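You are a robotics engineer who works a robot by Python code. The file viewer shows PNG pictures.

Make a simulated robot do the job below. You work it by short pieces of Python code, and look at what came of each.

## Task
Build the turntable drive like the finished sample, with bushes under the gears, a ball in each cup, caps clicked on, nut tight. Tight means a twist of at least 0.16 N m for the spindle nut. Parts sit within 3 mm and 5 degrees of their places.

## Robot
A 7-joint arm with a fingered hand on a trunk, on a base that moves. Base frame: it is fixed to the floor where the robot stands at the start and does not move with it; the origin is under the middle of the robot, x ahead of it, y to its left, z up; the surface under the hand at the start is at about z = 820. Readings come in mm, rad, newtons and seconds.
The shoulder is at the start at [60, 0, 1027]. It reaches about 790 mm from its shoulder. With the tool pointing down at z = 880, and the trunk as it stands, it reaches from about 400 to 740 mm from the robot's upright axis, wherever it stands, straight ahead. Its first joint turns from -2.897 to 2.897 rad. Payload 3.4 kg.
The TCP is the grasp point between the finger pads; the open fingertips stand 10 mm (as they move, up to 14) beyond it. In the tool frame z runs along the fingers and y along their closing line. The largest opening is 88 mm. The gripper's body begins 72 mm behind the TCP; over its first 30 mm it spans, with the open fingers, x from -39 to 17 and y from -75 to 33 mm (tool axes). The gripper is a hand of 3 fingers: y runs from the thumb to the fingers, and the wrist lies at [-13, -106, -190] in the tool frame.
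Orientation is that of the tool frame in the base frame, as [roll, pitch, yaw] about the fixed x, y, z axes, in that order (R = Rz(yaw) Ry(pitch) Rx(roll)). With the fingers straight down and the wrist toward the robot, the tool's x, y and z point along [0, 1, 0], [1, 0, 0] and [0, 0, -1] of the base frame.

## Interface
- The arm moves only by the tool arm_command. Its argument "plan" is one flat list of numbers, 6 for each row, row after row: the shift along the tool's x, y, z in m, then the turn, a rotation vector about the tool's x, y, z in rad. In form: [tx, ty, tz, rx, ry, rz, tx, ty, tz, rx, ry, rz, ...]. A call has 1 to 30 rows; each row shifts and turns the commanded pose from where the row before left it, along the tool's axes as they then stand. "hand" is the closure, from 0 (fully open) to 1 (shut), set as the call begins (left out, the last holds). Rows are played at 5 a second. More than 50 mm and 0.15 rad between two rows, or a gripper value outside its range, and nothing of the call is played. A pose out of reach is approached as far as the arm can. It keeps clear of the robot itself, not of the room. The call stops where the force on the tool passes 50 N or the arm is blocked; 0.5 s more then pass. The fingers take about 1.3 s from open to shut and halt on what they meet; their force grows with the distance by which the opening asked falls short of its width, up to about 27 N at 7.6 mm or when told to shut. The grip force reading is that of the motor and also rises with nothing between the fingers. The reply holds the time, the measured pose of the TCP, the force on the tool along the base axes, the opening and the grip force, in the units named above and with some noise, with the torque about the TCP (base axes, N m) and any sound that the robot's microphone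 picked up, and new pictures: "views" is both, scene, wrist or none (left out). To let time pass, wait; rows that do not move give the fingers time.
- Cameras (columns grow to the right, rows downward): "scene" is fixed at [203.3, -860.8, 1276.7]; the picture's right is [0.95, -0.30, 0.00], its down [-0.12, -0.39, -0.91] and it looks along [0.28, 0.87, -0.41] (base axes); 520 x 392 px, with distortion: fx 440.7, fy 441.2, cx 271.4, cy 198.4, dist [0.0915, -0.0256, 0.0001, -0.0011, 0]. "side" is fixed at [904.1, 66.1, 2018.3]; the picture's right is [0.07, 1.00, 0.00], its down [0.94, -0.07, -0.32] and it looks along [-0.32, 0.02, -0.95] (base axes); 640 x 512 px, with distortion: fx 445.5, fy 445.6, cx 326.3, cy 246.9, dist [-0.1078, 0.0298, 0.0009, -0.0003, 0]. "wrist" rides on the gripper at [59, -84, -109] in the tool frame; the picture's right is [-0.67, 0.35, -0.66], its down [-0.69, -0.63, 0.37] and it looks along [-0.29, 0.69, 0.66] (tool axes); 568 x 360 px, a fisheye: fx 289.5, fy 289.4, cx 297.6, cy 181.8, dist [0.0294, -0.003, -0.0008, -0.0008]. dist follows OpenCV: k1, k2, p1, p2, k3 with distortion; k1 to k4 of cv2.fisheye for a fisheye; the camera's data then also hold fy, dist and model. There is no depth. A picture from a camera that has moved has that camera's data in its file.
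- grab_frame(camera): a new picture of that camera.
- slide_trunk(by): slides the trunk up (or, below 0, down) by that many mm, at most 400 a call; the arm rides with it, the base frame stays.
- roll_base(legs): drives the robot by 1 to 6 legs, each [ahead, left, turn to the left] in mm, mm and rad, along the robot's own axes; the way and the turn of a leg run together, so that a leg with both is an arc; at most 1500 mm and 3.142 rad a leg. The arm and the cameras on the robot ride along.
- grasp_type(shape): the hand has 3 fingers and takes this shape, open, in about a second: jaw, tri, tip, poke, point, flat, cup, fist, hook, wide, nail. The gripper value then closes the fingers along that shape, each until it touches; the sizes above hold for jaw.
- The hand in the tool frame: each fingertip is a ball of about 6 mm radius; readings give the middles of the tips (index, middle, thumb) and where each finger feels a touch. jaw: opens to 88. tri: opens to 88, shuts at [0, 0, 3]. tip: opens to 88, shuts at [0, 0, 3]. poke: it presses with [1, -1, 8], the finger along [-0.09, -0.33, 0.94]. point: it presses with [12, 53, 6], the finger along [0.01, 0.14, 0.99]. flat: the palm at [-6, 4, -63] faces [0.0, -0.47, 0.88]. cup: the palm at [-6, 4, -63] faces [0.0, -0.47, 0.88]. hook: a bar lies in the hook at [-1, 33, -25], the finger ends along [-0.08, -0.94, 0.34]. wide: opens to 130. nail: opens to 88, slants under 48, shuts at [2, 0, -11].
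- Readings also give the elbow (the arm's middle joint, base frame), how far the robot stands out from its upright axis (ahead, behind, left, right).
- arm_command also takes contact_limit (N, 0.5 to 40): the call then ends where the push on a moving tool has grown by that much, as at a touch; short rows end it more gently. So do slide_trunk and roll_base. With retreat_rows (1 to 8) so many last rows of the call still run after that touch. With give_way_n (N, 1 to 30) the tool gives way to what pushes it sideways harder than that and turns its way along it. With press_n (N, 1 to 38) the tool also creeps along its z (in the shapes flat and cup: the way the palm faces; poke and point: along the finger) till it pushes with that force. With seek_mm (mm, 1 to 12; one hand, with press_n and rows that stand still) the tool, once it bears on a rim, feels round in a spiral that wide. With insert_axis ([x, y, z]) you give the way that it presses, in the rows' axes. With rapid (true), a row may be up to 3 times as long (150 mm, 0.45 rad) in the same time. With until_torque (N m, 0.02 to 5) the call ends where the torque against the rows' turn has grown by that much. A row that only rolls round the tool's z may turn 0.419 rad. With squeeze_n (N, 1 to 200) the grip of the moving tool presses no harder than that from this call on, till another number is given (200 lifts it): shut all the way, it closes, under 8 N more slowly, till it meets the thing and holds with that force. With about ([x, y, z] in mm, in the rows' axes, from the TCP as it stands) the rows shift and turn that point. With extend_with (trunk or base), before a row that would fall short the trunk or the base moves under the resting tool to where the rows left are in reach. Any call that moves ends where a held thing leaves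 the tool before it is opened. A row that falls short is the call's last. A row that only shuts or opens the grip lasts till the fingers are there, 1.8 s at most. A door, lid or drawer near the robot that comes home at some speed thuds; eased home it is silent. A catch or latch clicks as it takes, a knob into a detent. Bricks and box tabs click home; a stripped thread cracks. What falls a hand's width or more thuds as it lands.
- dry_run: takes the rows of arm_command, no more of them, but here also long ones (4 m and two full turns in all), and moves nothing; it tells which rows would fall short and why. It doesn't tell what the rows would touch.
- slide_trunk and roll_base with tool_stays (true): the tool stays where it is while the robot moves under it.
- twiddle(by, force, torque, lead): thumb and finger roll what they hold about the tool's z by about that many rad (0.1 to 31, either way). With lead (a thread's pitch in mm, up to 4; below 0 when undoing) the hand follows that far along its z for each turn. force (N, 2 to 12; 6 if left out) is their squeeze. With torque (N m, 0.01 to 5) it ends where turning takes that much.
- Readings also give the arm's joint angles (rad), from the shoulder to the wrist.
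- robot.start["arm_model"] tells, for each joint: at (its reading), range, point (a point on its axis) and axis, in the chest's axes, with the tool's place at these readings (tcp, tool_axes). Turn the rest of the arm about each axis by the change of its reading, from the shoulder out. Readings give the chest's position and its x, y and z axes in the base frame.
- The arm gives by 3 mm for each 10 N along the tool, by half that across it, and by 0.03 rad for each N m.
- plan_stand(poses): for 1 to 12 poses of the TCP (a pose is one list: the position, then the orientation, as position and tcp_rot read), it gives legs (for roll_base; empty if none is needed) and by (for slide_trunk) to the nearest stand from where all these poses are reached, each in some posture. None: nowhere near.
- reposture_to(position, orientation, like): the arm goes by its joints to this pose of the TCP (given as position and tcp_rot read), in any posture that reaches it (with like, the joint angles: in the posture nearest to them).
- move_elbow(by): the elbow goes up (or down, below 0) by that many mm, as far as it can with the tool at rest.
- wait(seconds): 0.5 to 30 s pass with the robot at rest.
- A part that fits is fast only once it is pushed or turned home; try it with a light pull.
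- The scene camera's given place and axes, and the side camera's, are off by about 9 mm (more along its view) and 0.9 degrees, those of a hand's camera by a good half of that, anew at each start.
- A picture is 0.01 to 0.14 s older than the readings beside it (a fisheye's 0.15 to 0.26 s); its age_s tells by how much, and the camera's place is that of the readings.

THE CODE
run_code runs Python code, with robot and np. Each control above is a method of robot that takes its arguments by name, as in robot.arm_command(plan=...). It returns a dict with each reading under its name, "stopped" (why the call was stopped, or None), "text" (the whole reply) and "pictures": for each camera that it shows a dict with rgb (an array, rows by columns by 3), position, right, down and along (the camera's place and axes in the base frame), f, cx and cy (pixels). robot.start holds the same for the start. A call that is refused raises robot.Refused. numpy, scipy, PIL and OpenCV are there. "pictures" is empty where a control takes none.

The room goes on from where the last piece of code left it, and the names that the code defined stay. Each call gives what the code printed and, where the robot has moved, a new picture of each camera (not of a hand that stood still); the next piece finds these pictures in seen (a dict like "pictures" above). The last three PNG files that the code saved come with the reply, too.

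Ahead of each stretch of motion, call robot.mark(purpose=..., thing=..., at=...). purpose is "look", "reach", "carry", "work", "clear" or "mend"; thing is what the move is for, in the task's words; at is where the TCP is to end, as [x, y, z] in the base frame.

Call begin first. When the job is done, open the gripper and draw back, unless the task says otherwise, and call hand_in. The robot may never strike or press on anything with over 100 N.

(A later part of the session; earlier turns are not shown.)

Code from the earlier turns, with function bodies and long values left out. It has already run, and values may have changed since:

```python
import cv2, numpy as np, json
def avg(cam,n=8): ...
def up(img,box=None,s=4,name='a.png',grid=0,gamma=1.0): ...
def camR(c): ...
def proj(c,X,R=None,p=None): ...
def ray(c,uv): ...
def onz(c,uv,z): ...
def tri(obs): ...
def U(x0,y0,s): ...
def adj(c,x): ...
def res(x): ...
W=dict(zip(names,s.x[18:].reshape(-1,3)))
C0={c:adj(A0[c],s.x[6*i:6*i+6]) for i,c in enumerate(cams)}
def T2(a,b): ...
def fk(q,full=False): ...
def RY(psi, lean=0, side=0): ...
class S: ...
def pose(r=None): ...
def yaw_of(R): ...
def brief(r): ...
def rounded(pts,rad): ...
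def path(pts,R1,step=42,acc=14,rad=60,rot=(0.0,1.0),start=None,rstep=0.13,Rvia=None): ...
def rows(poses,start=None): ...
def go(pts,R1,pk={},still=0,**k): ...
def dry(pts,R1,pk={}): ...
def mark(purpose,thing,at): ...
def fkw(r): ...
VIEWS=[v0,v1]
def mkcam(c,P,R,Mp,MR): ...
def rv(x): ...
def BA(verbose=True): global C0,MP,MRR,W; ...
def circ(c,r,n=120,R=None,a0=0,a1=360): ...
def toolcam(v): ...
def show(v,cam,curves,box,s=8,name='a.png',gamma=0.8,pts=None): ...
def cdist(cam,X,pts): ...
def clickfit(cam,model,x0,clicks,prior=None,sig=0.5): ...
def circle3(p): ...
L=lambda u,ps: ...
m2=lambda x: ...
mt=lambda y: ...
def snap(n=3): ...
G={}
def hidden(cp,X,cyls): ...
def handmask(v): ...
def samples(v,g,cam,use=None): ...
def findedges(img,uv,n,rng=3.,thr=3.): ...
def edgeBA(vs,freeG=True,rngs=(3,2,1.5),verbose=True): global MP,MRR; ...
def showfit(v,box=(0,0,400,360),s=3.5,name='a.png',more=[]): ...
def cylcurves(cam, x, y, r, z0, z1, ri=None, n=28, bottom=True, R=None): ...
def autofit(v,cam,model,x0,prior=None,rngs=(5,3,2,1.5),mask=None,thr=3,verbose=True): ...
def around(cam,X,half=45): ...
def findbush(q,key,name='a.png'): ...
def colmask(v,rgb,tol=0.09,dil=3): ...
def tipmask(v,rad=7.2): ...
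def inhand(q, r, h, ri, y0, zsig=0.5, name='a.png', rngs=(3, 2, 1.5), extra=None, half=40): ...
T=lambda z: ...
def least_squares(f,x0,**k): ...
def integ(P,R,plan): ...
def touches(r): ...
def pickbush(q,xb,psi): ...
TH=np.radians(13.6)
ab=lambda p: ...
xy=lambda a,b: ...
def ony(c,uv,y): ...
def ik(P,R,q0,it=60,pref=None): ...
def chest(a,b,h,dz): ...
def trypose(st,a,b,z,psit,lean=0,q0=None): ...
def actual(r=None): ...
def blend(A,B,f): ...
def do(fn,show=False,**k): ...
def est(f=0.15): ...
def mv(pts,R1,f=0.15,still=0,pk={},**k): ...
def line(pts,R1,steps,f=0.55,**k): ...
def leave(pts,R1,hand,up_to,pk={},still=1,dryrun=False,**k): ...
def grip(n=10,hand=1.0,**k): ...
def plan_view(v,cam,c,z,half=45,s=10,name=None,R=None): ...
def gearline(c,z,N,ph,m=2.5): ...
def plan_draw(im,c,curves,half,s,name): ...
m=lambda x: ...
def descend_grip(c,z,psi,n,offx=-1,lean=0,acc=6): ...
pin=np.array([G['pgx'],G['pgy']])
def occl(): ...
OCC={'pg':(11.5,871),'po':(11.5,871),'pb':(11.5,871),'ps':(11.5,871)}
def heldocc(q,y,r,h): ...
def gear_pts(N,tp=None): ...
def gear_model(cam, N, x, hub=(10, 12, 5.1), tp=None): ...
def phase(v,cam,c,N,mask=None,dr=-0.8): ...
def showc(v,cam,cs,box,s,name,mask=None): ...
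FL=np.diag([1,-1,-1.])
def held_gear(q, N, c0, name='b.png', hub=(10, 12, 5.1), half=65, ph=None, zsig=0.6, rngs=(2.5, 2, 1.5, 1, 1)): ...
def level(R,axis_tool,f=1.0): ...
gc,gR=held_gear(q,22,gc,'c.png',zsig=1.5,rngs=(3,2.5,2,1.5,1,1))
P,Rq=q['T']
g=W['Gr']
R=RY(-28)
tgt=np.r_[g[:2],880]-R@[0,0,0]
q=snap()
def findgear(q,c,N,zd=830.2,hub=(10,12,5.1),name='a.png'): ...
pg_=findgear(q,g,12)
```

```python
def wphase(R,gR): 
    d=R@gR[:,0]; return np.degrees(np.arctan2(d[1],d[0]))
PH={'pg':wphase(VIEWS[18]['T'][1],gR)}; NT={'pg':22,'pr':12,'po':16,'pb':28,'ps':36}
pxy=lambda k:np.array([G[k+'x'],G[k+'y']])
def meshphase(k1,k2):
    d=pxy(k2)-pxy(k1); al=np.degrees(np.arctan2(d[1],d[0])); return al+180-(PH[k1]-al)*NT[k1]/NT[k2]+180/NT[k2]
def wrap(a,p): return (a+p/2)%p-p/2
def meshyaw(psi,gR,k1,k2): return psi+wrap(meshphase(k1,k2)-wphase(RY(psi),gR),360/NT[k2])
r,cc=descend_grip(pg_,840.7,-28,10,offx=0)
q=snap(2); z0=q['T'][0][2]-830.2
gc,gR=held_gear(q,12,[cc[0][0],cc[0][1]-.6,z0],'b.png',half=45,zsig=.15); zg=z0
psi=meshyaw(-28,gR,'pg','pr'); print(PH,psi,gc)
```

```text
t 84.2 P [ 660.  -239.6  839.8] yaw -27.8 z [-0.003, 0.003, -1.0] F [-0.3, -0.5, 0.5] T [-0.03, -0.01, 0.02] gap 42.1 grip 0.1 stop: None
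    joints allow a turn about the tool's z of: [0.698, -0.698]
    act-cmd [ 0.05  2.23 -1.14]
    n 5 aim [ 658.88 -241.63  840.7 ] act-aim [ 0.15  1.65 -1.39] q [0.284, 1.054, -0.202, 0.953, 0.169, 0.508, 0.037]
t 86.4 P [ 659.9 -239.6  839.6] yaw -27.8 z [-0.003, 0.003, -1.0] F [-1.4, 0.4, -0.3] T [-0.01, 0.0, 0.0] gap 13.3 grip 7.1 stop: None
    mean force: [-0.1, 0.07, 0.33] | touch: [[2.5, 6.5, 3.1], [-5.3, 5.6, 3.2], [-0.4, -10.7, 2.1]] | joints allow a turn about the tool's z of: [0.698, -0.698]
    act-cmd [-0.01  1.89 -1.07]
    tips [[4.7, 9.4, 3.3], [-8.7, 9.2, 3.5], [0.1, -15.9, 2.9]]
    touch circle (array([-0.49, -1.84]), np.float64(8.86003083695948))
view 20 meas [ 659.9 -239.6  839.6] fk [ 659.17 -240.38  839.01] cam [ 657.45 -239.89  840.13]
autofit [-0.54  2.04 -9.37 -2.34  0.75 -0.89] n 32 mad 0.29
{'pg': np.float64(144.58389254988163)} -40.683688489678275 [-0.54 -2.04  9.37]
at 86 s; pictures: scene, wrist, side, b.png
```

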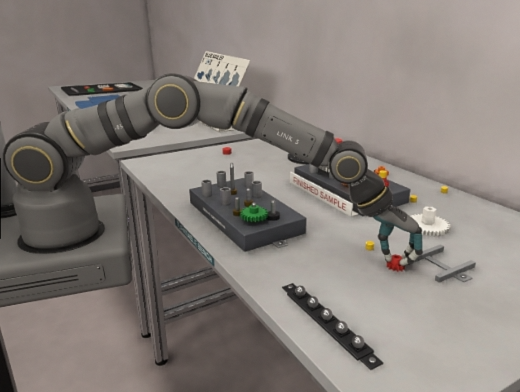

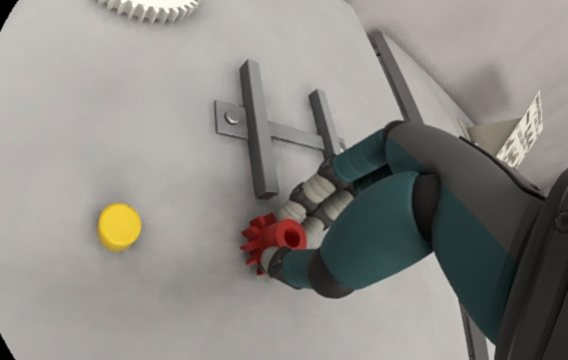

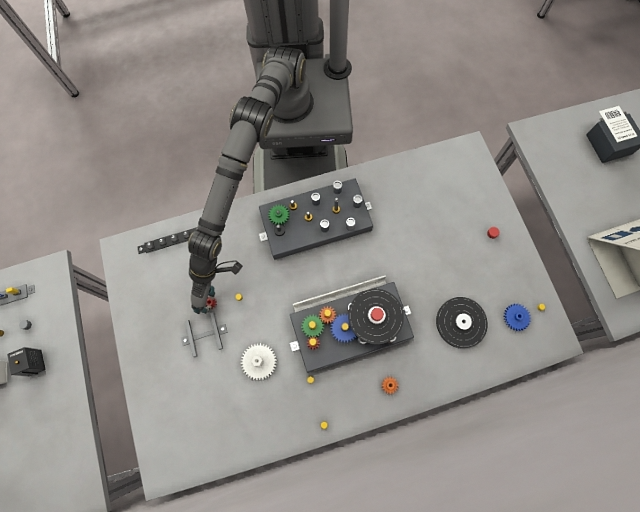

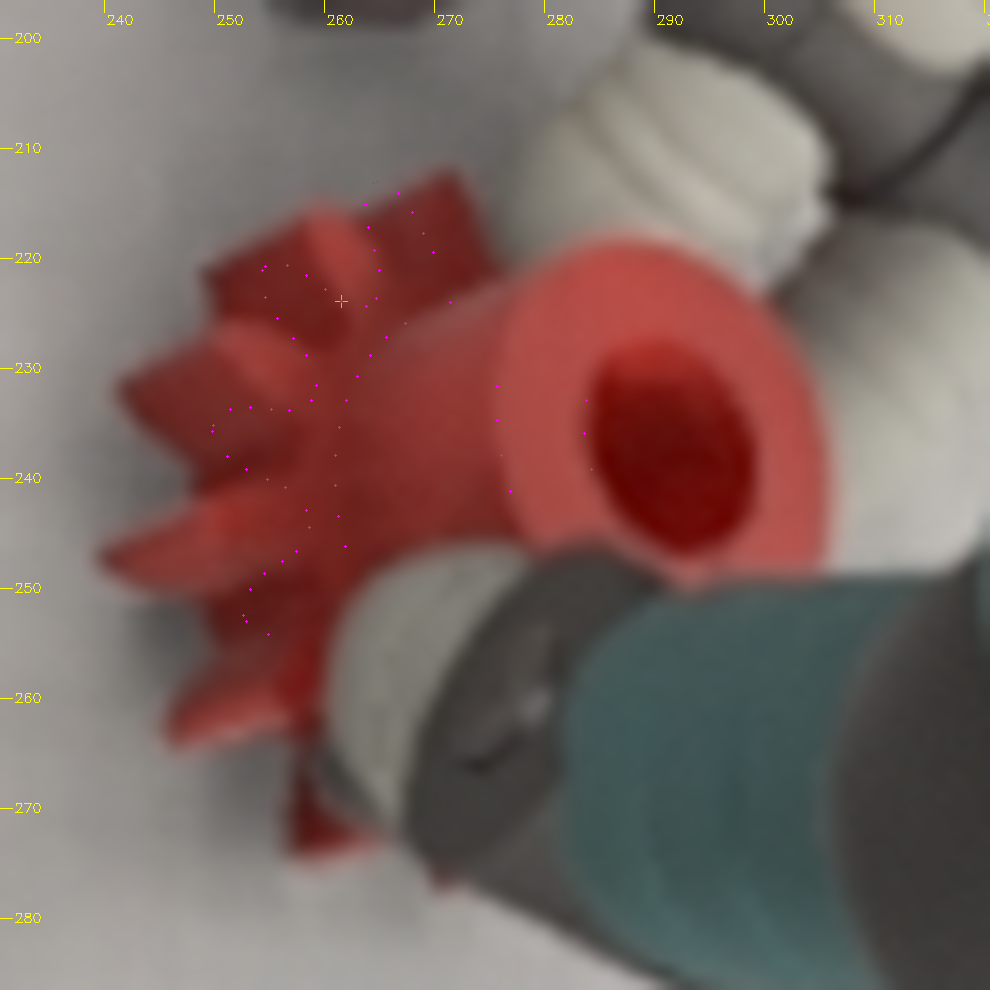

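```python
def thumbmask(v):
    tc=toolcam(v); m=np.zeros((360,568),np.uint8); t=v['tips'][2]; uv=proj(tc,t)[0]; I=lambda p:tuple(int(round(k)) for k in p)
    cv2.line(m,I(uv),I(uv+[70,12]),1,35); cv2.line(m,I(uv+[10,4]),I(uv+[70,12]),1,46)
    cv2.fillPoly(m,[np.array([(316,250),(333,215),(385,175),(568,120),(568,360),(400,360),(310,315)])],1)
    return m
def vis(uv,X,mask):
    ok=(uv[:,0]>3)&(uv[:,0]<564)&(uv[:,1]>3)&(uv[:,1]<356); p=np.clip(uv.round().astype(int),0,[567,359])
    if mask is None: return ok
    if isinstance(mask,tuple):
        m_all,m_top,z=mask; return ok&(np.where(X[:,2]>z,m_top[p[:,1],p[:,0]],m_all[p[:,1],p[:,0]])==0)
    return ok&(mask[p[:,1],p[:,0]]==0)
def autofit(v,cam,model,x0,prior=None,rngs=(5,3,2,1.5),mask=None,thr=3,verbose=True,occ=None):
    x=np.array(x0,float)
    for rng in rngs:
        cs=model(x); uvs=[proj(cam,c) for c in cs]; t=np.concatenate([np.gradient(k,axis=0) for k in uvs]); uv=np.concatenate(uvs); X=np.concatenate(cs)
        t/=np.linalg.norm(t,axis=1)[:,None]; n=np.stack([-t[:,1],t[:,0]],1)
        e,ok,b=findedges(v['f32'],uv,n,rng,thr); ok&=vis(uv,X,mask)
        if occ is not None: ok&=~hidden(np.array(cam['position']),X,occ(x))
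        w=np.clip(b/12,.2,1)[ok]; S.used=X[ok]
        def res(x):
            z=((proj(cam,np.concatenate(model(x)))-e)*n).sum(1)[ok]*w/.4
            z=np.sign(z)*np.sqrt(np.log1p(z*z))
            return np.r_[z,prior(x)] if prior else z
        x=least_squares(res,x,jac='3-point').x
    X=np.concatenate(model(x)); z=((proj(cam,X)-e)*n).sum(1)[ok]; S.used=X[ok]
    if verbose: print('autofit',x,'n',ok.sum(),'mad %.2f'%np.median(abs(z)))
    return x
def showused(v,cam,c,half,name): show(v,cam,[np.array([c]),S.used],around(cam,c,half),max(2,int(440/half)),name,0.72)
def held_gear(q,N,c0,ph,name='b.png',hub=(10,12,5.1),half=65,zsig=.12,rngs=(2.5,2,1.5,1,1)):
    cam=mkcam(q,np.zeros(3),FL,MP,MRR); c=FL@np.array(c0,float); mk=(tipmask(q),thumbmask(q),c[2]+hub[1]-1.5 if c[2]+hub[1]>0.8 else 99)
    p=autofit(q,cam,lambda p:gear_model(cam,N,p,hub),np.r_[c,ph,0,0],prior=lambda p:np.r_[(p[2]-c[2])/zsig,p[4:6]/2.5],mask=mk,rngs=rngs,occ=lambda p:[(p[0],p[1],hub[0]-1,p[2]+.5,p[2]+hub[1]-.8)])
    showused(q,cam,p[:3],half,name); S.ph=p[3]
    Rg=FL@rv(np.radians([p[4],p[5],0]))@rv([0,0,np.radians(p[3])])
    return FL@p[:3],Rg
def toolphase(q,phw):
    d=FL@q['T'][1].T@np.array([np.cos(np.radians(phw)),np.sin(np.radians(phw)),0]); return np.degrees(np.arctan2(d[1],d[0]))
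gc,gR=held_gear(q,12,[-.5,-2,zg],toolphase(q,pg_[2]),'b.png',half=45)
psi=meshyaw(-28,gR,'pg','pr'); print(psi,gc)
R=RY(psi); pin=pxy('pr'); off=gc-10*gR[:,2]; P,_=est()
mark('carry','red gear',T(870))
mv([[P[0],P[1],935],T(940)+[25,-28,0],T(911)],R,pk=dict(rad=70,step=40,acc=11,rot=(0.1,0.9)),still=2)
q=snap(); q['extra']=occl()+heldocc(q,gc-[0,0,12],17,22); edgeBA([q],freeG=False)
gc,gR=held_gear(q,12,[gc[0],gc[1],zg],S.ph,'c.png',half=45)
P,Rq=q['T']; print('bottom centre',P+Rq@(gc-10*gR[:,2]),'axis',Rq@gR[:,2],'pin',pin)
def placed_phase(q,k,name='a.png'):
    cam=q['cam']; c=np.r_[pxy(k),879.7]; N=NT[k]; hub=(10,12,5.1) if k!='ps' else None
    ex=[e for e in q.get('extra',[]) if np.hypot(e[0]-c[0],e[1]-c[1])>8 and e[4]>883]+[(c[0],c[1],9,881,891),(c[0],c[1],5,881,900)]
    p=autofit(q,cam,lambda p:gear_model(cam,N,[p[1],p[2],p[3],p[0],0,0],hub),np.r_[PH[k],c],prior=lambda p:(p[1:3]-c[:2])/.3,mask=tipmask(q),rngs=(2.5,2,1.5,1),occ=lambda p:ex)
    showused(q,cam,c,int(1.25*N*1.8+15),name); return p
p=placed_phase(q,'pg'); print(PH,meshyaw(yaw_of(Rq),gR,'pg','pr'))
```

```text
autofit [ -0.62   2.04  -9.35 -48.28   0.4   -0.74] n 72 mad 0.18
-24.738275872527282 [-0.62 -2.04  9.35]
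t 89.4 P [476.4 -39.5 932.7] yaw -24.6 z [0.001, -0.001, -1.0] F [-0.5, 0.0, 0.6] T [-0.02, -0.02, 0.03] gap 12.2 grip 6.9 stop: None
    mean force: [-0.09, 0.28, -0.21] | touch: [[3.7, 6.9, 3.1], [-6.3, 5.1, 2.8], [-0.5, -10.8, 2.1]] | joints allow a turn about the tool's z of: [2.967, 0.0]
    act-cmd [-1.5   1.57  2.06]
    n 14 aim [477.35 -41.66 930.35] act-aim [-1.39  1.45  1.95] q [-0.489, 0.063, -0.524, 2.173, -0.607, 0.37, 0.915]
view 21 meas [476.4 -39.5 932.7] fk [476.62 -40.91 932.11] cam [475.32 -40.79 931.01]
n 130 mad 0.19 D [ 0.94 -0.32  0.06 -0.05  0.01  0.02] T [477.05 -40.72 932.  ]
autofit [ -0.54   2.48  -9.35 -46.71   0.55  -1.22] n 70 mad 0.16
bottom centre [474.6  -39.97 912.65] axis [-0.   -0.02  1.  ] pin [475.22 -41.22]
autofit [144.66 432.62 -39.52 880.91] n 258 mad 0.11
{'pg': np.float64(144.58389254988163)} -26.31288634302242
at 89 s; pictures: scene, wrist, side, b.png, c.png, a.png
```

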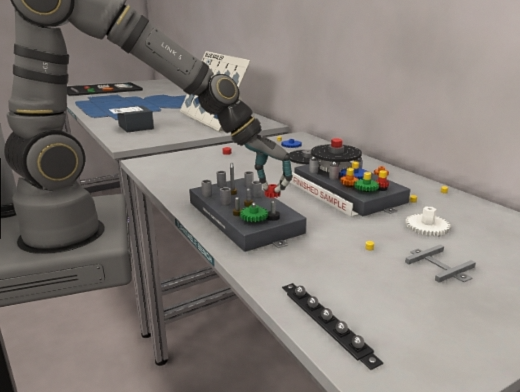

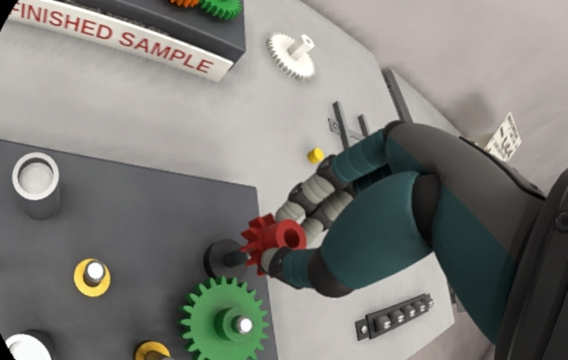

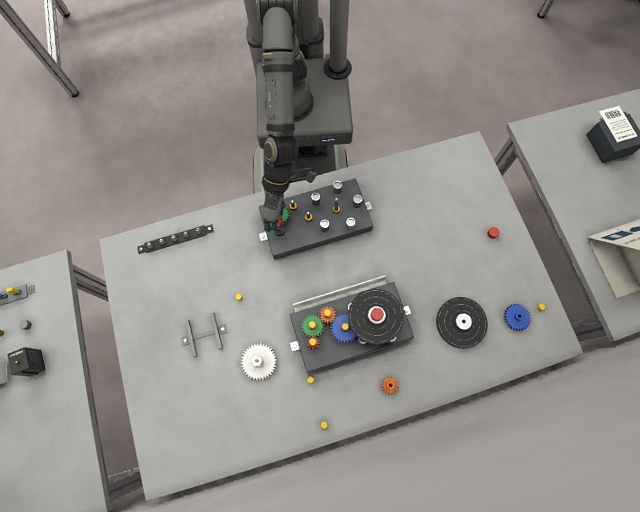

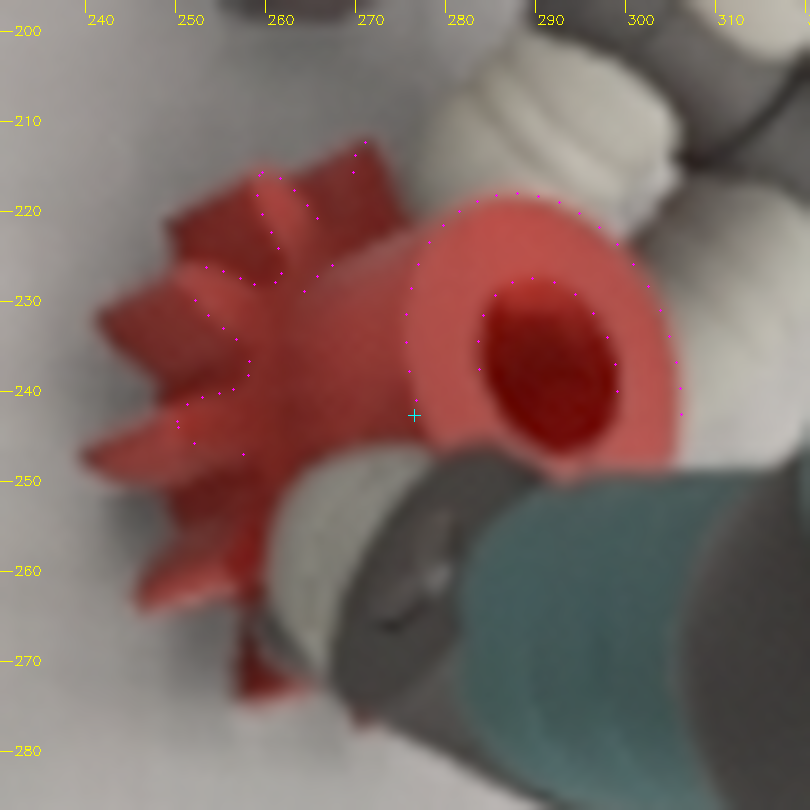

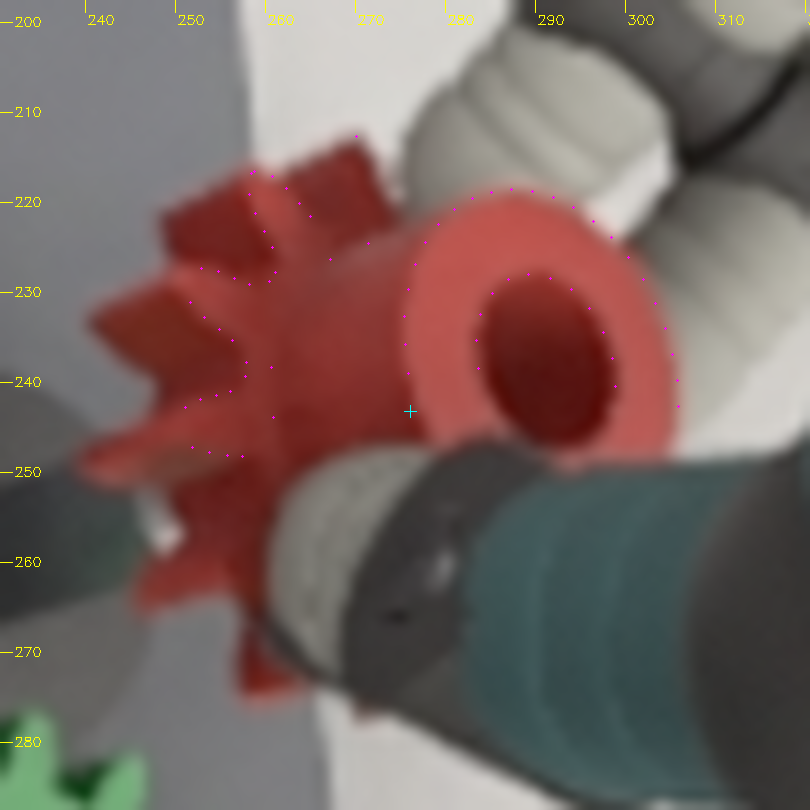

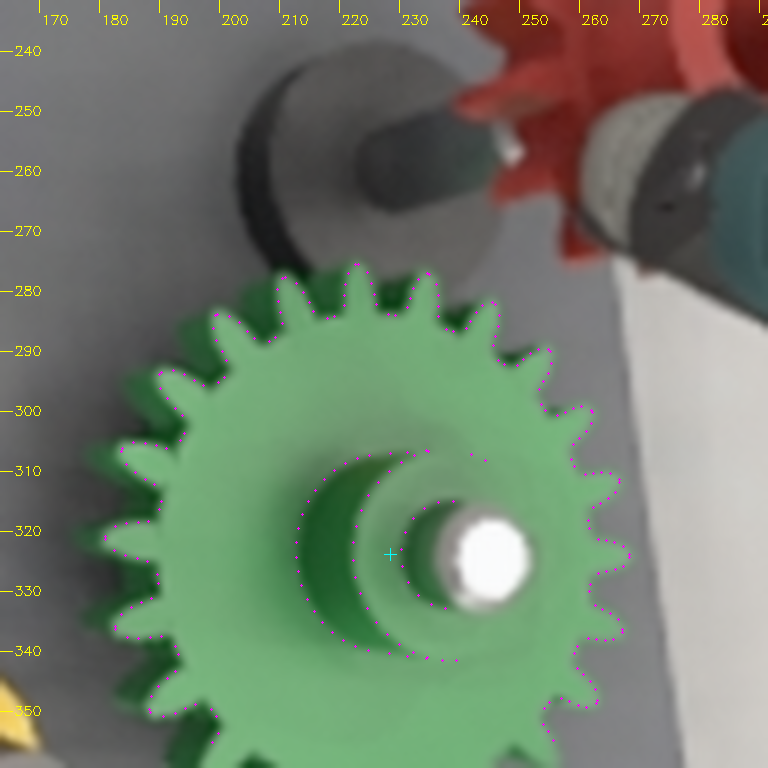

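```python
PH['pg']=p[0]; psi=meshyaw(yaw_of(Rq),gR,'pg','pr')
off=gc-10*gR[:,2]; R=level(RY(psi),gR[:,2],0.5)
r=line([T(903),T(894),T(882),T(869.8)],R,[3,4,3,4],f=0.65,contact_limit=4)
def check_held(N,k,zg,rad,hub=(10,12,5.1),half=45):
    global q,gc,gR
    q=snap(2); q['extra']=occl()+heldocc(q,gc-[0,0,12],rad,22); edgeBA([q],freeG=False)
    gc,gR=held_gear(q,N,[gc[0],gc[1],zg],S.ph,'c.png',half=half,hub=hub)
    P,Rq=q['T']; print('bottom centre',P+Rq@(gc-10*gR[:,2]),'axis',Rq@gR[:,2],'pin',pxy(k))
check_held(12,'pr',zg,17)
```

```text
t 91.3 P [477.4 -41.  917.8] yaw -26.5 z [-0.001, -0.013, -1.0] F [-1.3, 0.1, -0.3] T [0.0, 0.05, -0.03] gap 11.2 grip 7.1 stop: stopped in row 7: the force on the tool changed by as much as was asked; the commanded pose now lies on the row's line, as far along as the tool got
    touch: [[4.4, 5.8, 3.8], [-6.7, 5.4, 2.8], [-0.7, -12.2, 3.2]] | joints allow a turn about the tool's z of: [2.967, 0.0] | stopped in row 7: the force on the tool changed by as much as was asked; the commanded pose now lies on the row's line, as far along as the tool got
    cmd reset; act-cmd [-0.54  0.98 28.67]
    aim [477.68 -41.84 889.15] act-aim [-0.44  0.47 27.73]
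view 22 meas [477.4 -41.  917.8] fk [478.19 -41.75 916.16] cam [477.15 -41.71 916.08]
n 108 mad 0.21 D [ 1.09  0.39 -0.51 -0.02  0.02  0.  ] T [478.67 -41.09 916.17]
autofit [ -0.93   2.97  -9.35 -45.92   1.16   0.13] n 80 mad 0.17
bottom centre [475.34 -40.78 896.82] axis [0.02 0.01 1.  ] pin [475.22 -41.22]
at 91 s; pictures: scene, wrist, side, c.png
```

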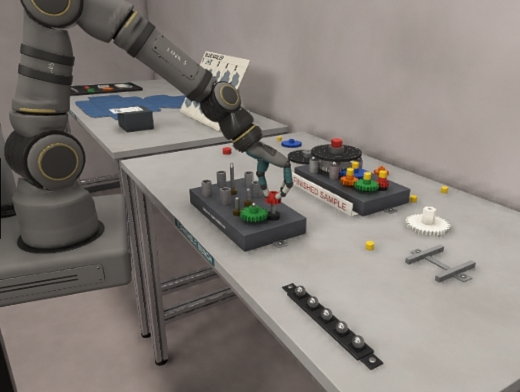

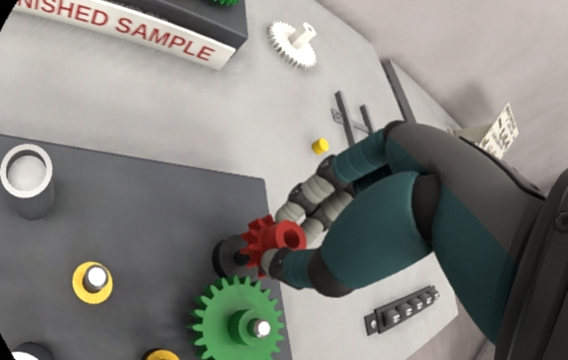

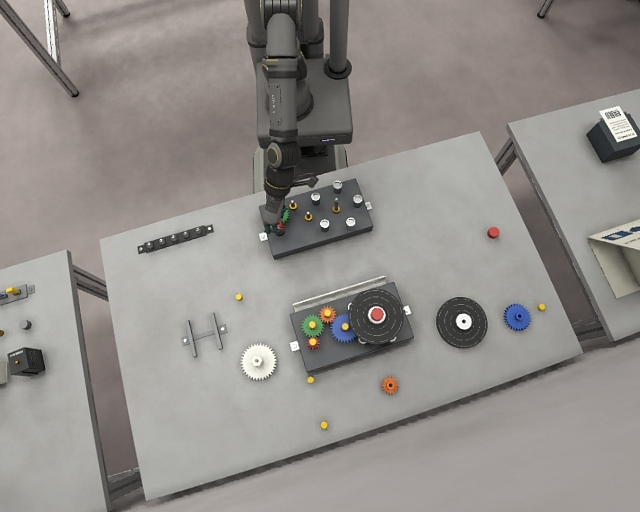

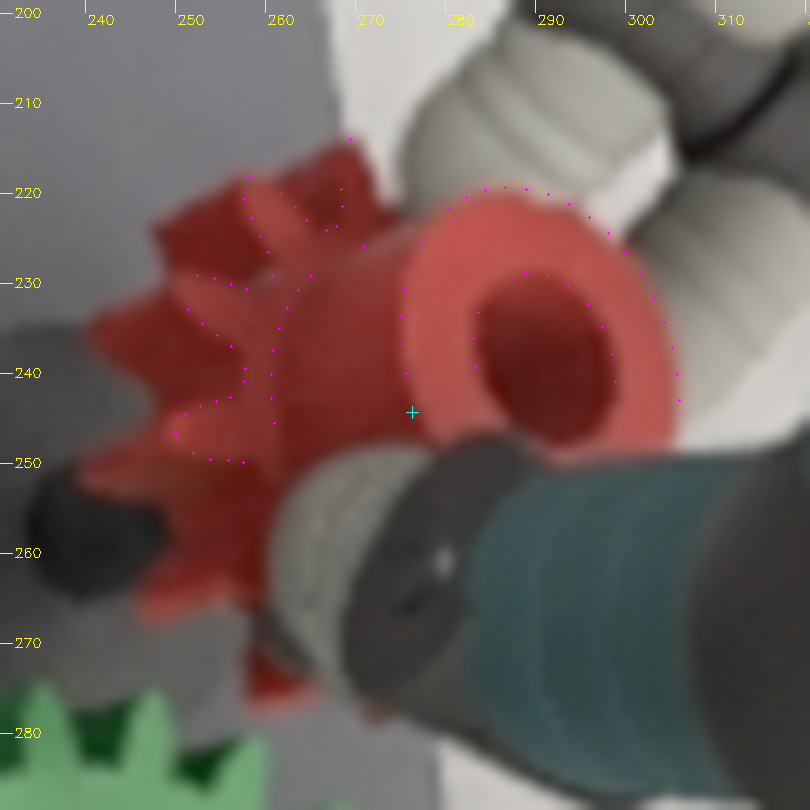

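```python
S.cmd=q['T']; P,Rq=q['T']; dz=896.8-869.8
r=line([P+[0.3,-0.2,-14],P+[0.3,-0.2,-dz]],Rq,[3,4],f=1,contact_limit=6)
check_held(12,'pr',zg,17)
```

```text
t 93.4 P [477.5 -41.4 891.4] yaw -26.5 z [-0.001, -0.013, -1.0] F [-2.1, 0.4, 0.7] T [0.06, -0.03, 0.03] gap 12.6 grip 10.5 stop: None
    touch: [[2.0, 6.1, 3.3], [-7.7, 4.6, 2.9], [0.1, -12.1, 1.9]] | joints allow a turn about the tool's z of: [2.967, 0.0]
    act-cmd [-1.82 -0.42  1.69]
    aim [478.97 -41.29 889.17] act-aim [-1.82 -0.42  1.69]
view 23 meas [477.5 -41.4 891.4] fk [477.9  -42.03 890.51] cam [478.42 -41.53 890.2 ]
n 73 mad 0.24 D [ 0.39  0.19 -0.1  -0.01  0.03 -0.01] T [478.33 -41.47 890.6 ]
autofit [ -0.41   2.97  -9.38 -48.11   0.5   -2.34] n 73 mad 0.17
bottom centre [475.53 -40.35 871.22] axis [-0.01 -0.03  1.  ] pin [475.22 -41.22]
at 93 s; pictures: scene, wrist, side, c.png
```

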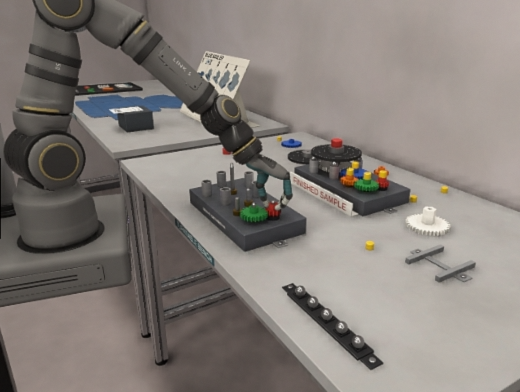

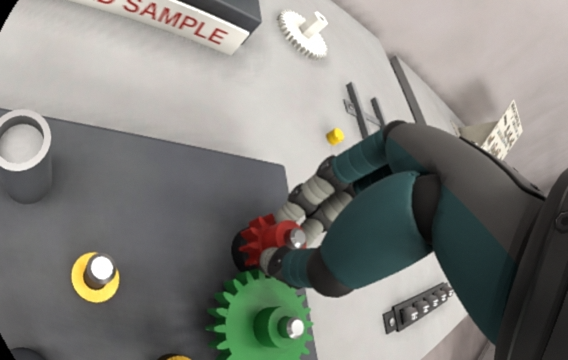

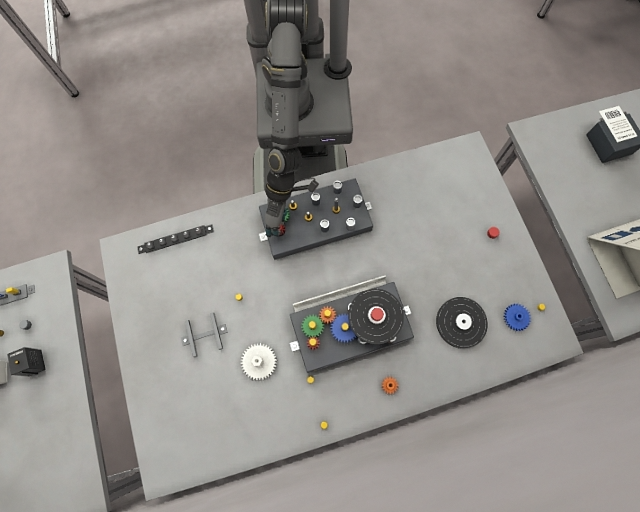

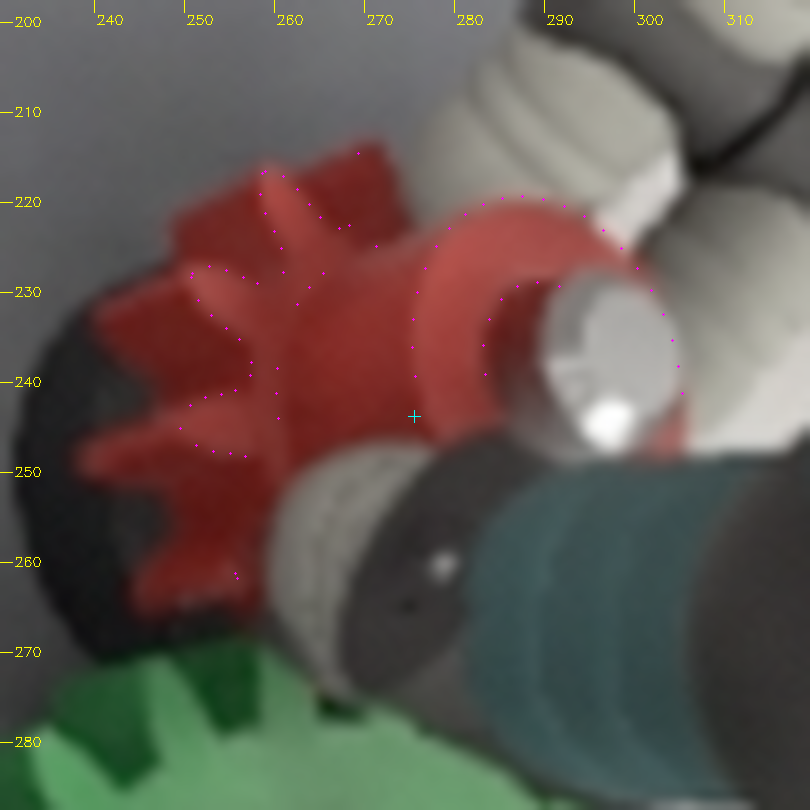

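```python
PH['pr']=wphase(q['T'][1],gR); OCC['pr']=(18,881)
go_=W['Go']
mark('reach','orange gear',[go_[0],go_[1],840])
leave([[555,-203,945]],RY(-22),0.54,940,pk=dict(rad=35,rot=(0.15,0.92),step=42,acc=12),still=0)
r=do('slide_trunk',by=70); print(r['chest position'],r['trunk travel left (down, up)'])
r=do('roll_base',legs=[[39.5,218.7,float(TH)]])
def base_ab(r=None):
    r=r or S.last; c=np.array(r['chest axes']); return ab(r['chest position']),np.degrees(np.arctan2(c[0][1],c[0][0]))-13.6,r['chest position'][2],ab(r['robot x, y, heading']),np.degrees(r['robot x, y, heading'][2])-13.6,r['stands out']
print(base_ab())
```

```text
t 96.9 P [ 557.9 -205.4  946.9] yaw -22.2 z [0.002, -0.004, -1.0] F [0.4, 0.1, -0.2] T [-0.02, -0.01, 0.0] gap 40.7 grip 0.2 stop: None
    joints allow a turn about the tool's z of: [1.745, -1.571]
    act-cmd [ 1.89 -2.51  1.63]
    n 10 aim [ 555. -203.  945.] act-aim [ 1.95 -2.49  1.47] q [0.257, 0.438, -0.204, 1.618, 0.232, 0.452, -0.201]
t 98.3 P [ 557.3 -204.  1016.4] yaw -22.2 z [0.002, -0.004, -1.0] F [-0.6, 0.6, -0.5] T [-0.02, 0.0, 0.02] gap 40.7 grip 0.0 stop: None
[0.5, -0.2, 1096.9] [-570.0, 20.0]
t 100.3 P [ 601.   157.5 1017.8] yaw -8.5 z [0.005, -0.003, -1.0] F [-0.4, -0.3, 0.3] T [0.01, 0.03, 0.02] gap 40.7 grip 0.1 stop: None
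(array([ 66.11, 214.98]), np.float64(0.1388656038038114), 1097.4, array([ 62.56, 215.22]), np.float64(0.15098708313975706), [607.0, 267.0, 260.0, 270.0])
at 100 s; pictures: scene, wrist, side
```

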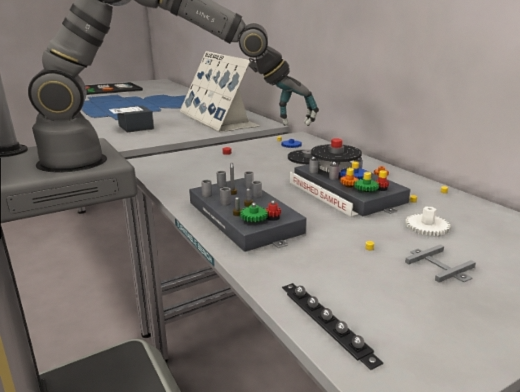

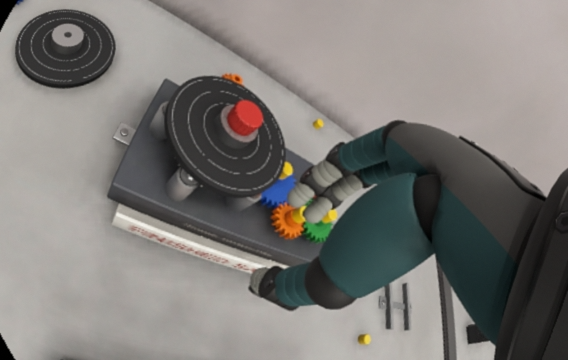

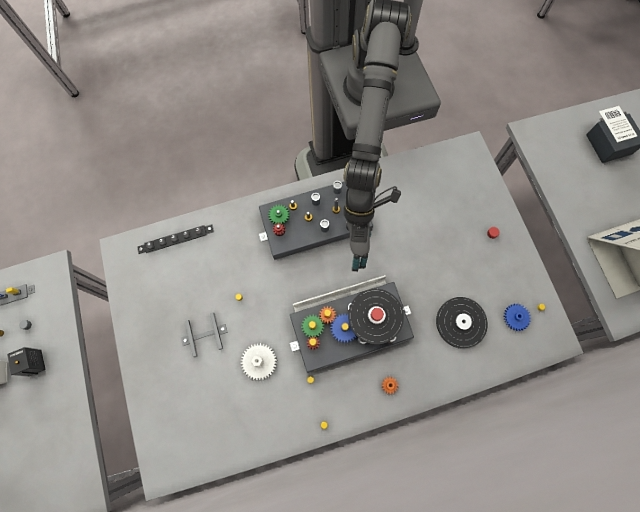

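```python
sc=avg('scene',5); sd=avg('side',5); q=snap()
cp=np.array(S.last['chest position']); cR=np.array(S.last['chest axes']).T
def rob(p): return np.array([cp[0],cp[1],0])+np.array(p,float)@cR.T
def seg(a,b,n=30): return np.linspace(np.array(a,float),np.array(b,float),n)
def rect(x0,x1,y0,y1,z): return rob(np.concatenate([seg([x0,y0,z],[x1,y0,z]),seg([x1,y0,z],[x1,y1,z]),seg([x1,y1,z],[x0,y1,z]),seg([x0,y1,z],[x0,y0,z])]))
cur=[rect(-245,245,-225,225,150),rect(-100,178,-101,189,864),rob(seg([-100,-105,250],[-100,-105,860])),rob(seg([-100,115,250],[-100,115,860])),seg(np.r_[xy(323,478),0],np.r_[xy(323,478),800])]
show(sc,C0['scene'],cur,(0,120,220,392),5,'a.png',0.6)
show(sd,C0['side'],cur,(280,20,460,200),6,'b.png',0.6)
up(q['f32'],(0,0,400,300),3.5,'c.png',20,0.7)
```

```text
view 24 meas [ 601.   157.5 1017.8] fk [ 603.87  157.81 1017.9 ] cam [ 600.32  156.89 1015.81]
at 100 s; pictures: a.png, b.png, c.png
```

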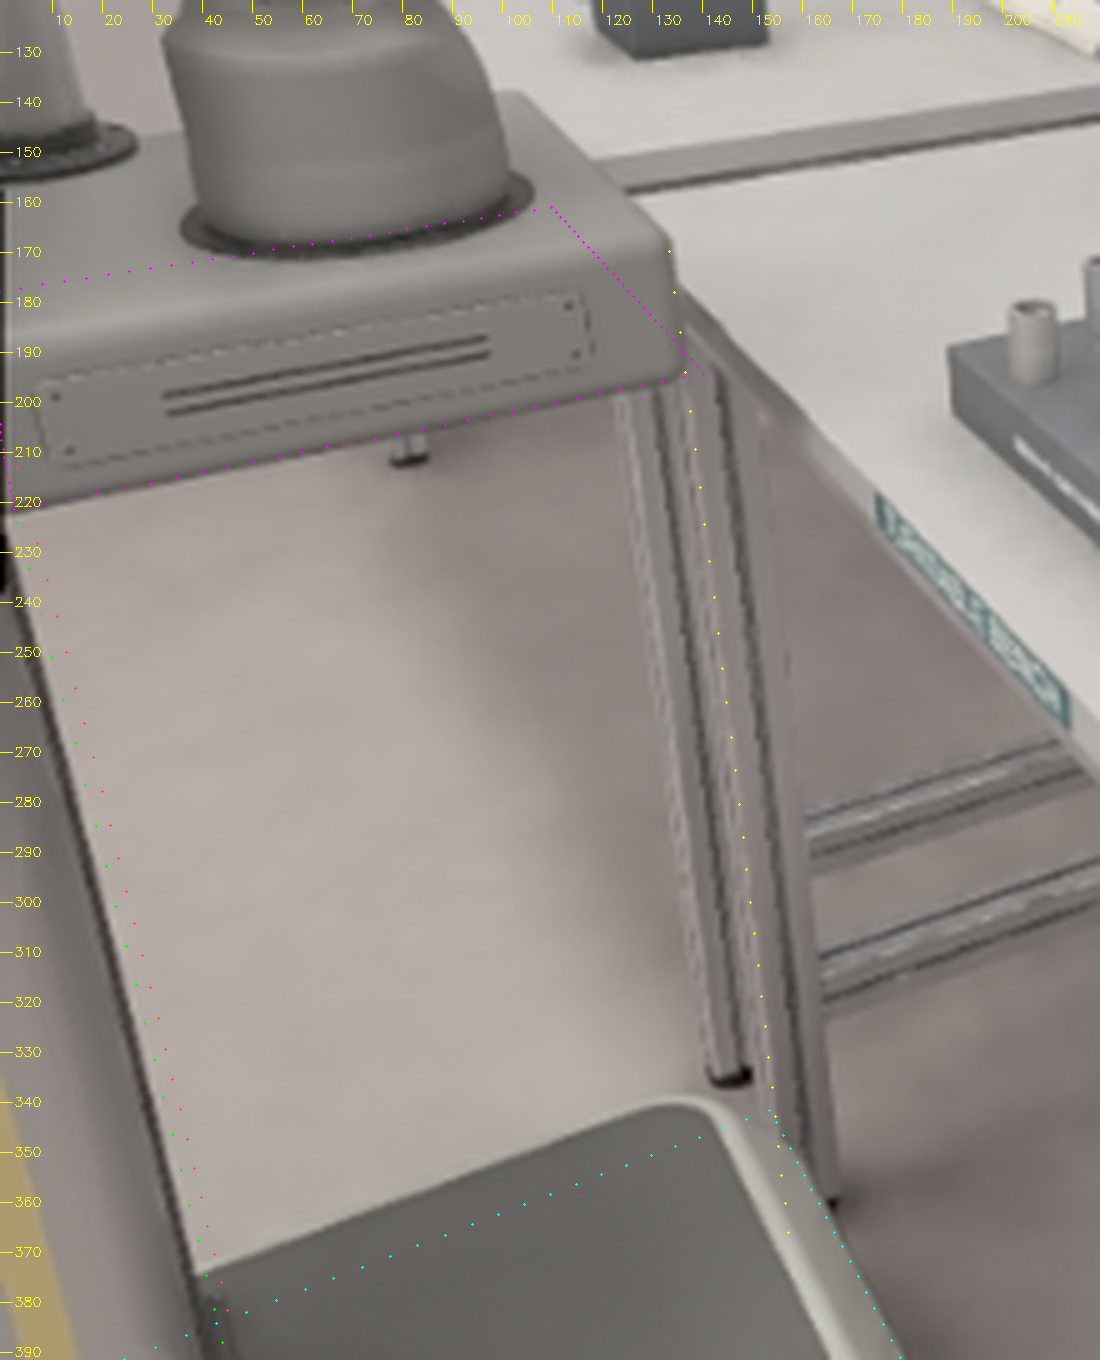

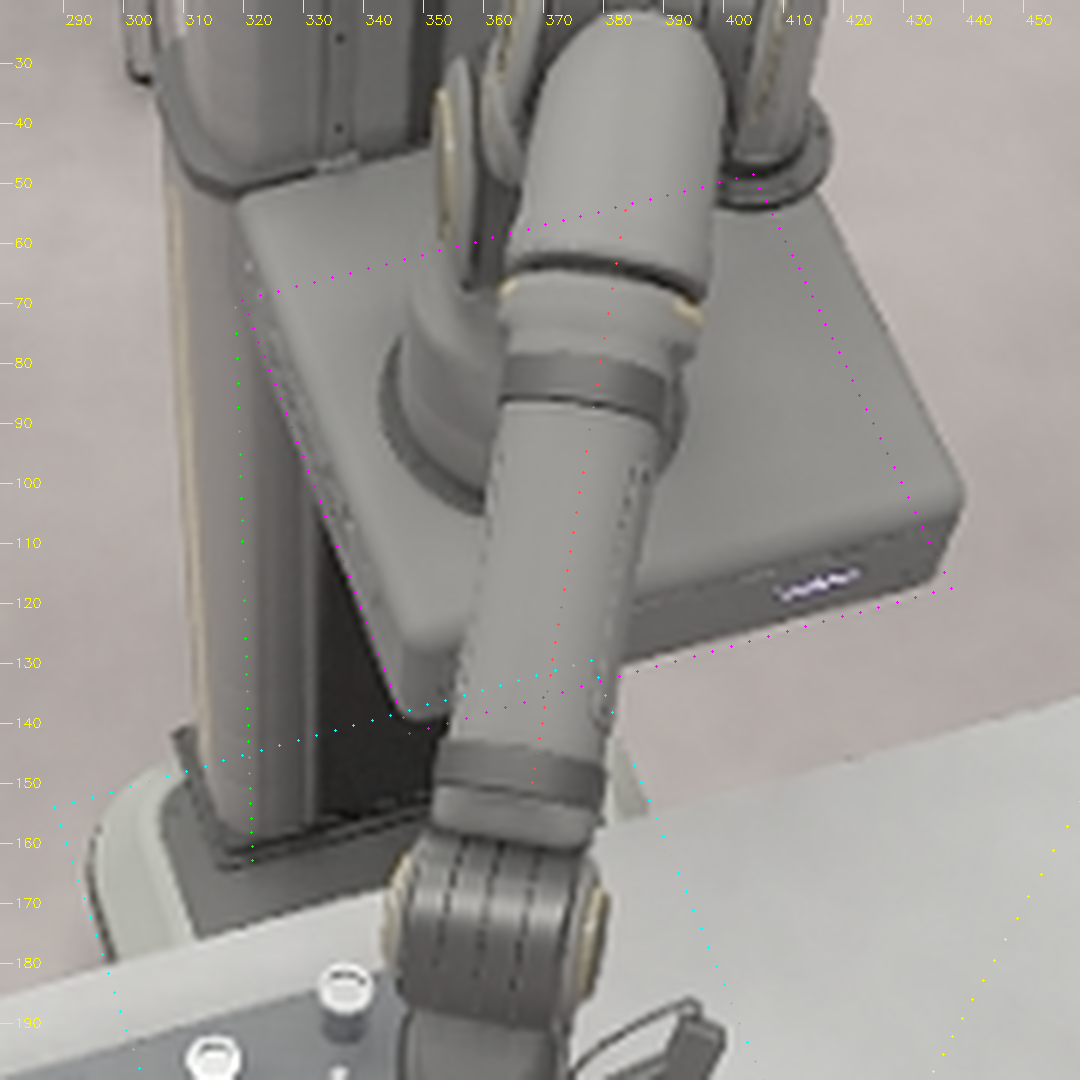

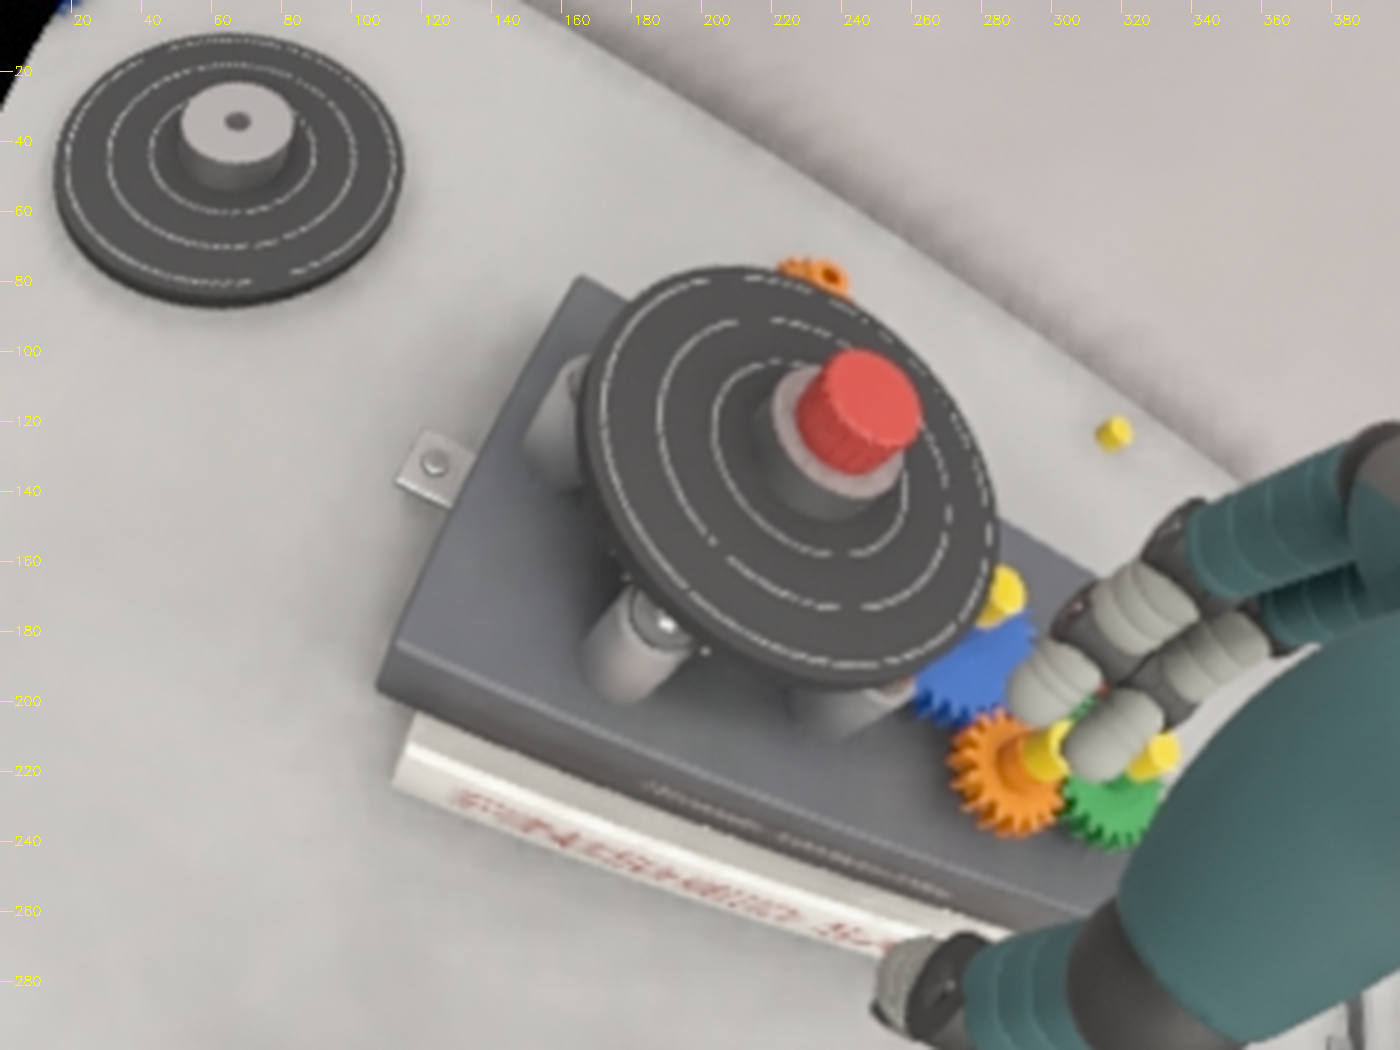

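```python
r=do('roll_base',legs=[[279,-2,-0.002]],contact_limit=15); print(base_ab()); print(r['text'])
```

```text
t 106.4 P [ 868.8  215.8 1016.4] yaw -8.9 z [0.006, -0.004, -1.0] F [0.0, -0.7, 0.4] T [0.0, 0.01, -0.01] gap 40.7 grip 0.0 stop: None
(array([340.49, 212.39]), np.float64(-0.24333549492418172), 1096.5, array([342.47, 210.37]), np.float64(-0.19278759393873557), [608.0, 262.0, 260.0, 271.0])
t: 106.4
position: [868.8, 215.8, 1016.4]
tcp_rot: [3.135, 0.003, 1.416]
wrist_force: [0.0, -0.7, 0.4]
torque: [0.0, 0.01, -0.01]
finger_gap: 40.7
grip_force: 0.0
shape: jaw
fingertips: [[5.0, 25.7, 2.8], [-9.0, 26.2, 3.0], [0.0, -27.6, 2.7]]
joint angles: [0.255, 0.436, -0.206, 1.62, 0.232, 0.45, -0.201]
elbow: [478.3, 288.0, 1316.6]
trunk travel left (down, up): [-570.0, 20.0]
robot x, y, heading: [283.4, 285.0, 0.234]
stands out: [608.0, 262.0, 260.0, 271.0]
chest position: [281.0, 286.5, 1096.5]
chest axes: [[0.9729, 0.231, 0.0], [-0.231, 0.9729, -0.0002], [0.0, 0.0002, 1.0]]
at 106 s; pictures: scene, wrist, side
```

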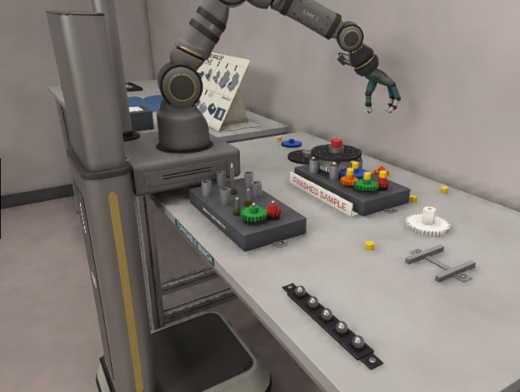

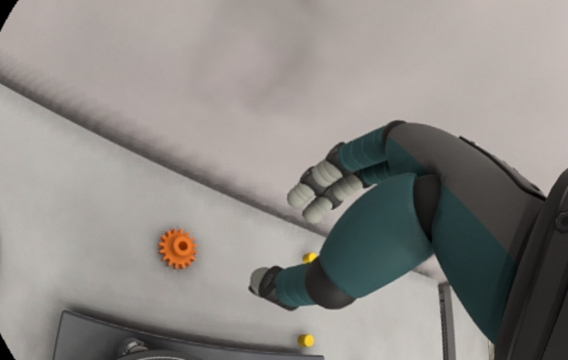

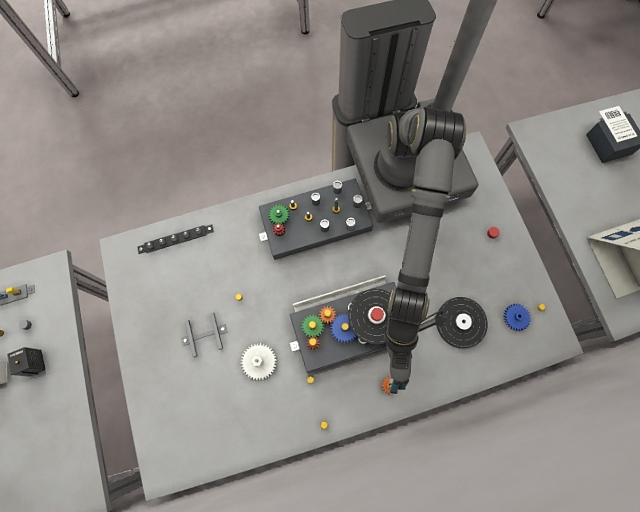

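```python
g=W['Go']; R=RY(-5); tgt=np.r_[g[:2],878]
mark('reach','orange gear',[g[0],g[1],840])
mv([[g[0],g[1],940],tgt],R,pk=dict(rad=60,step=40,acc=11),still=1)
q=snap()
def findgear(q,c,N,zd=830.2,hub=(10,12,5.1),name='a.png'):
    cam=q['cam']; mk=tipmask(q)
    m=lambda x:cylcurves(cam,x[0],x[1],hub[0],zd,zd+hub[1],hub[2])
    x=autofit(q,cam,m,c[:2],mask=mk,rngs=(6,4,2,1.5))
    oc=lambda p:[(p[0],p[1],hub[0]-1,zd+.5,zd+hub[1]-.8)]
    ph,_=phase(q,cam,[x[0],x[1],zd],N,mk)
    p=autofit(q,cam,lambda p:gear_model(cam,N,[p[0],p[1],zd,p[2],0,0],hub),[x[0],x[1],ph],mask=mk,rngs=(2,1.5,1),occ=oc)
    showused(q,cam,[p[0],p[1],zd],int(1.25*N*1.7+14),name); print('was',c)
    return p
pg_=findgear(q,g,16)
```

```text
t 108.2 P [903.6 221.1 878. ] yaw -5.1 z [-0.001, 0.001, -1.0] F [0.2, -0.2, 0.0] T [0.01, 0.01, -0.01] gap 40.7 grip 0.0 stop: None
    joints allow a turn about the tool's z of: [1.571, -1.222]
    act-cmd [ 1.92 -2.   -0.73]
    n 8 aim [901.47 223.03 878.  ] act-aim [ 1.92 -2.   -0.73] q [0.405, 0.815, -0.01, 1.491, 0.307, 0.206, -0.368]
view 25 meas [903.6 221.1 878. ] fk [904.29 220.96 876.74] cam [902.48 219.74 877.85]
autofit [899.4  224.21] n 57 mad 0.17
autofit [899.33 224.27  -3.14] n 241 mad 0.16
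was [901.47 223.03 842.39]
at 108 s; pictures: scene, wrist, side, a.png
```

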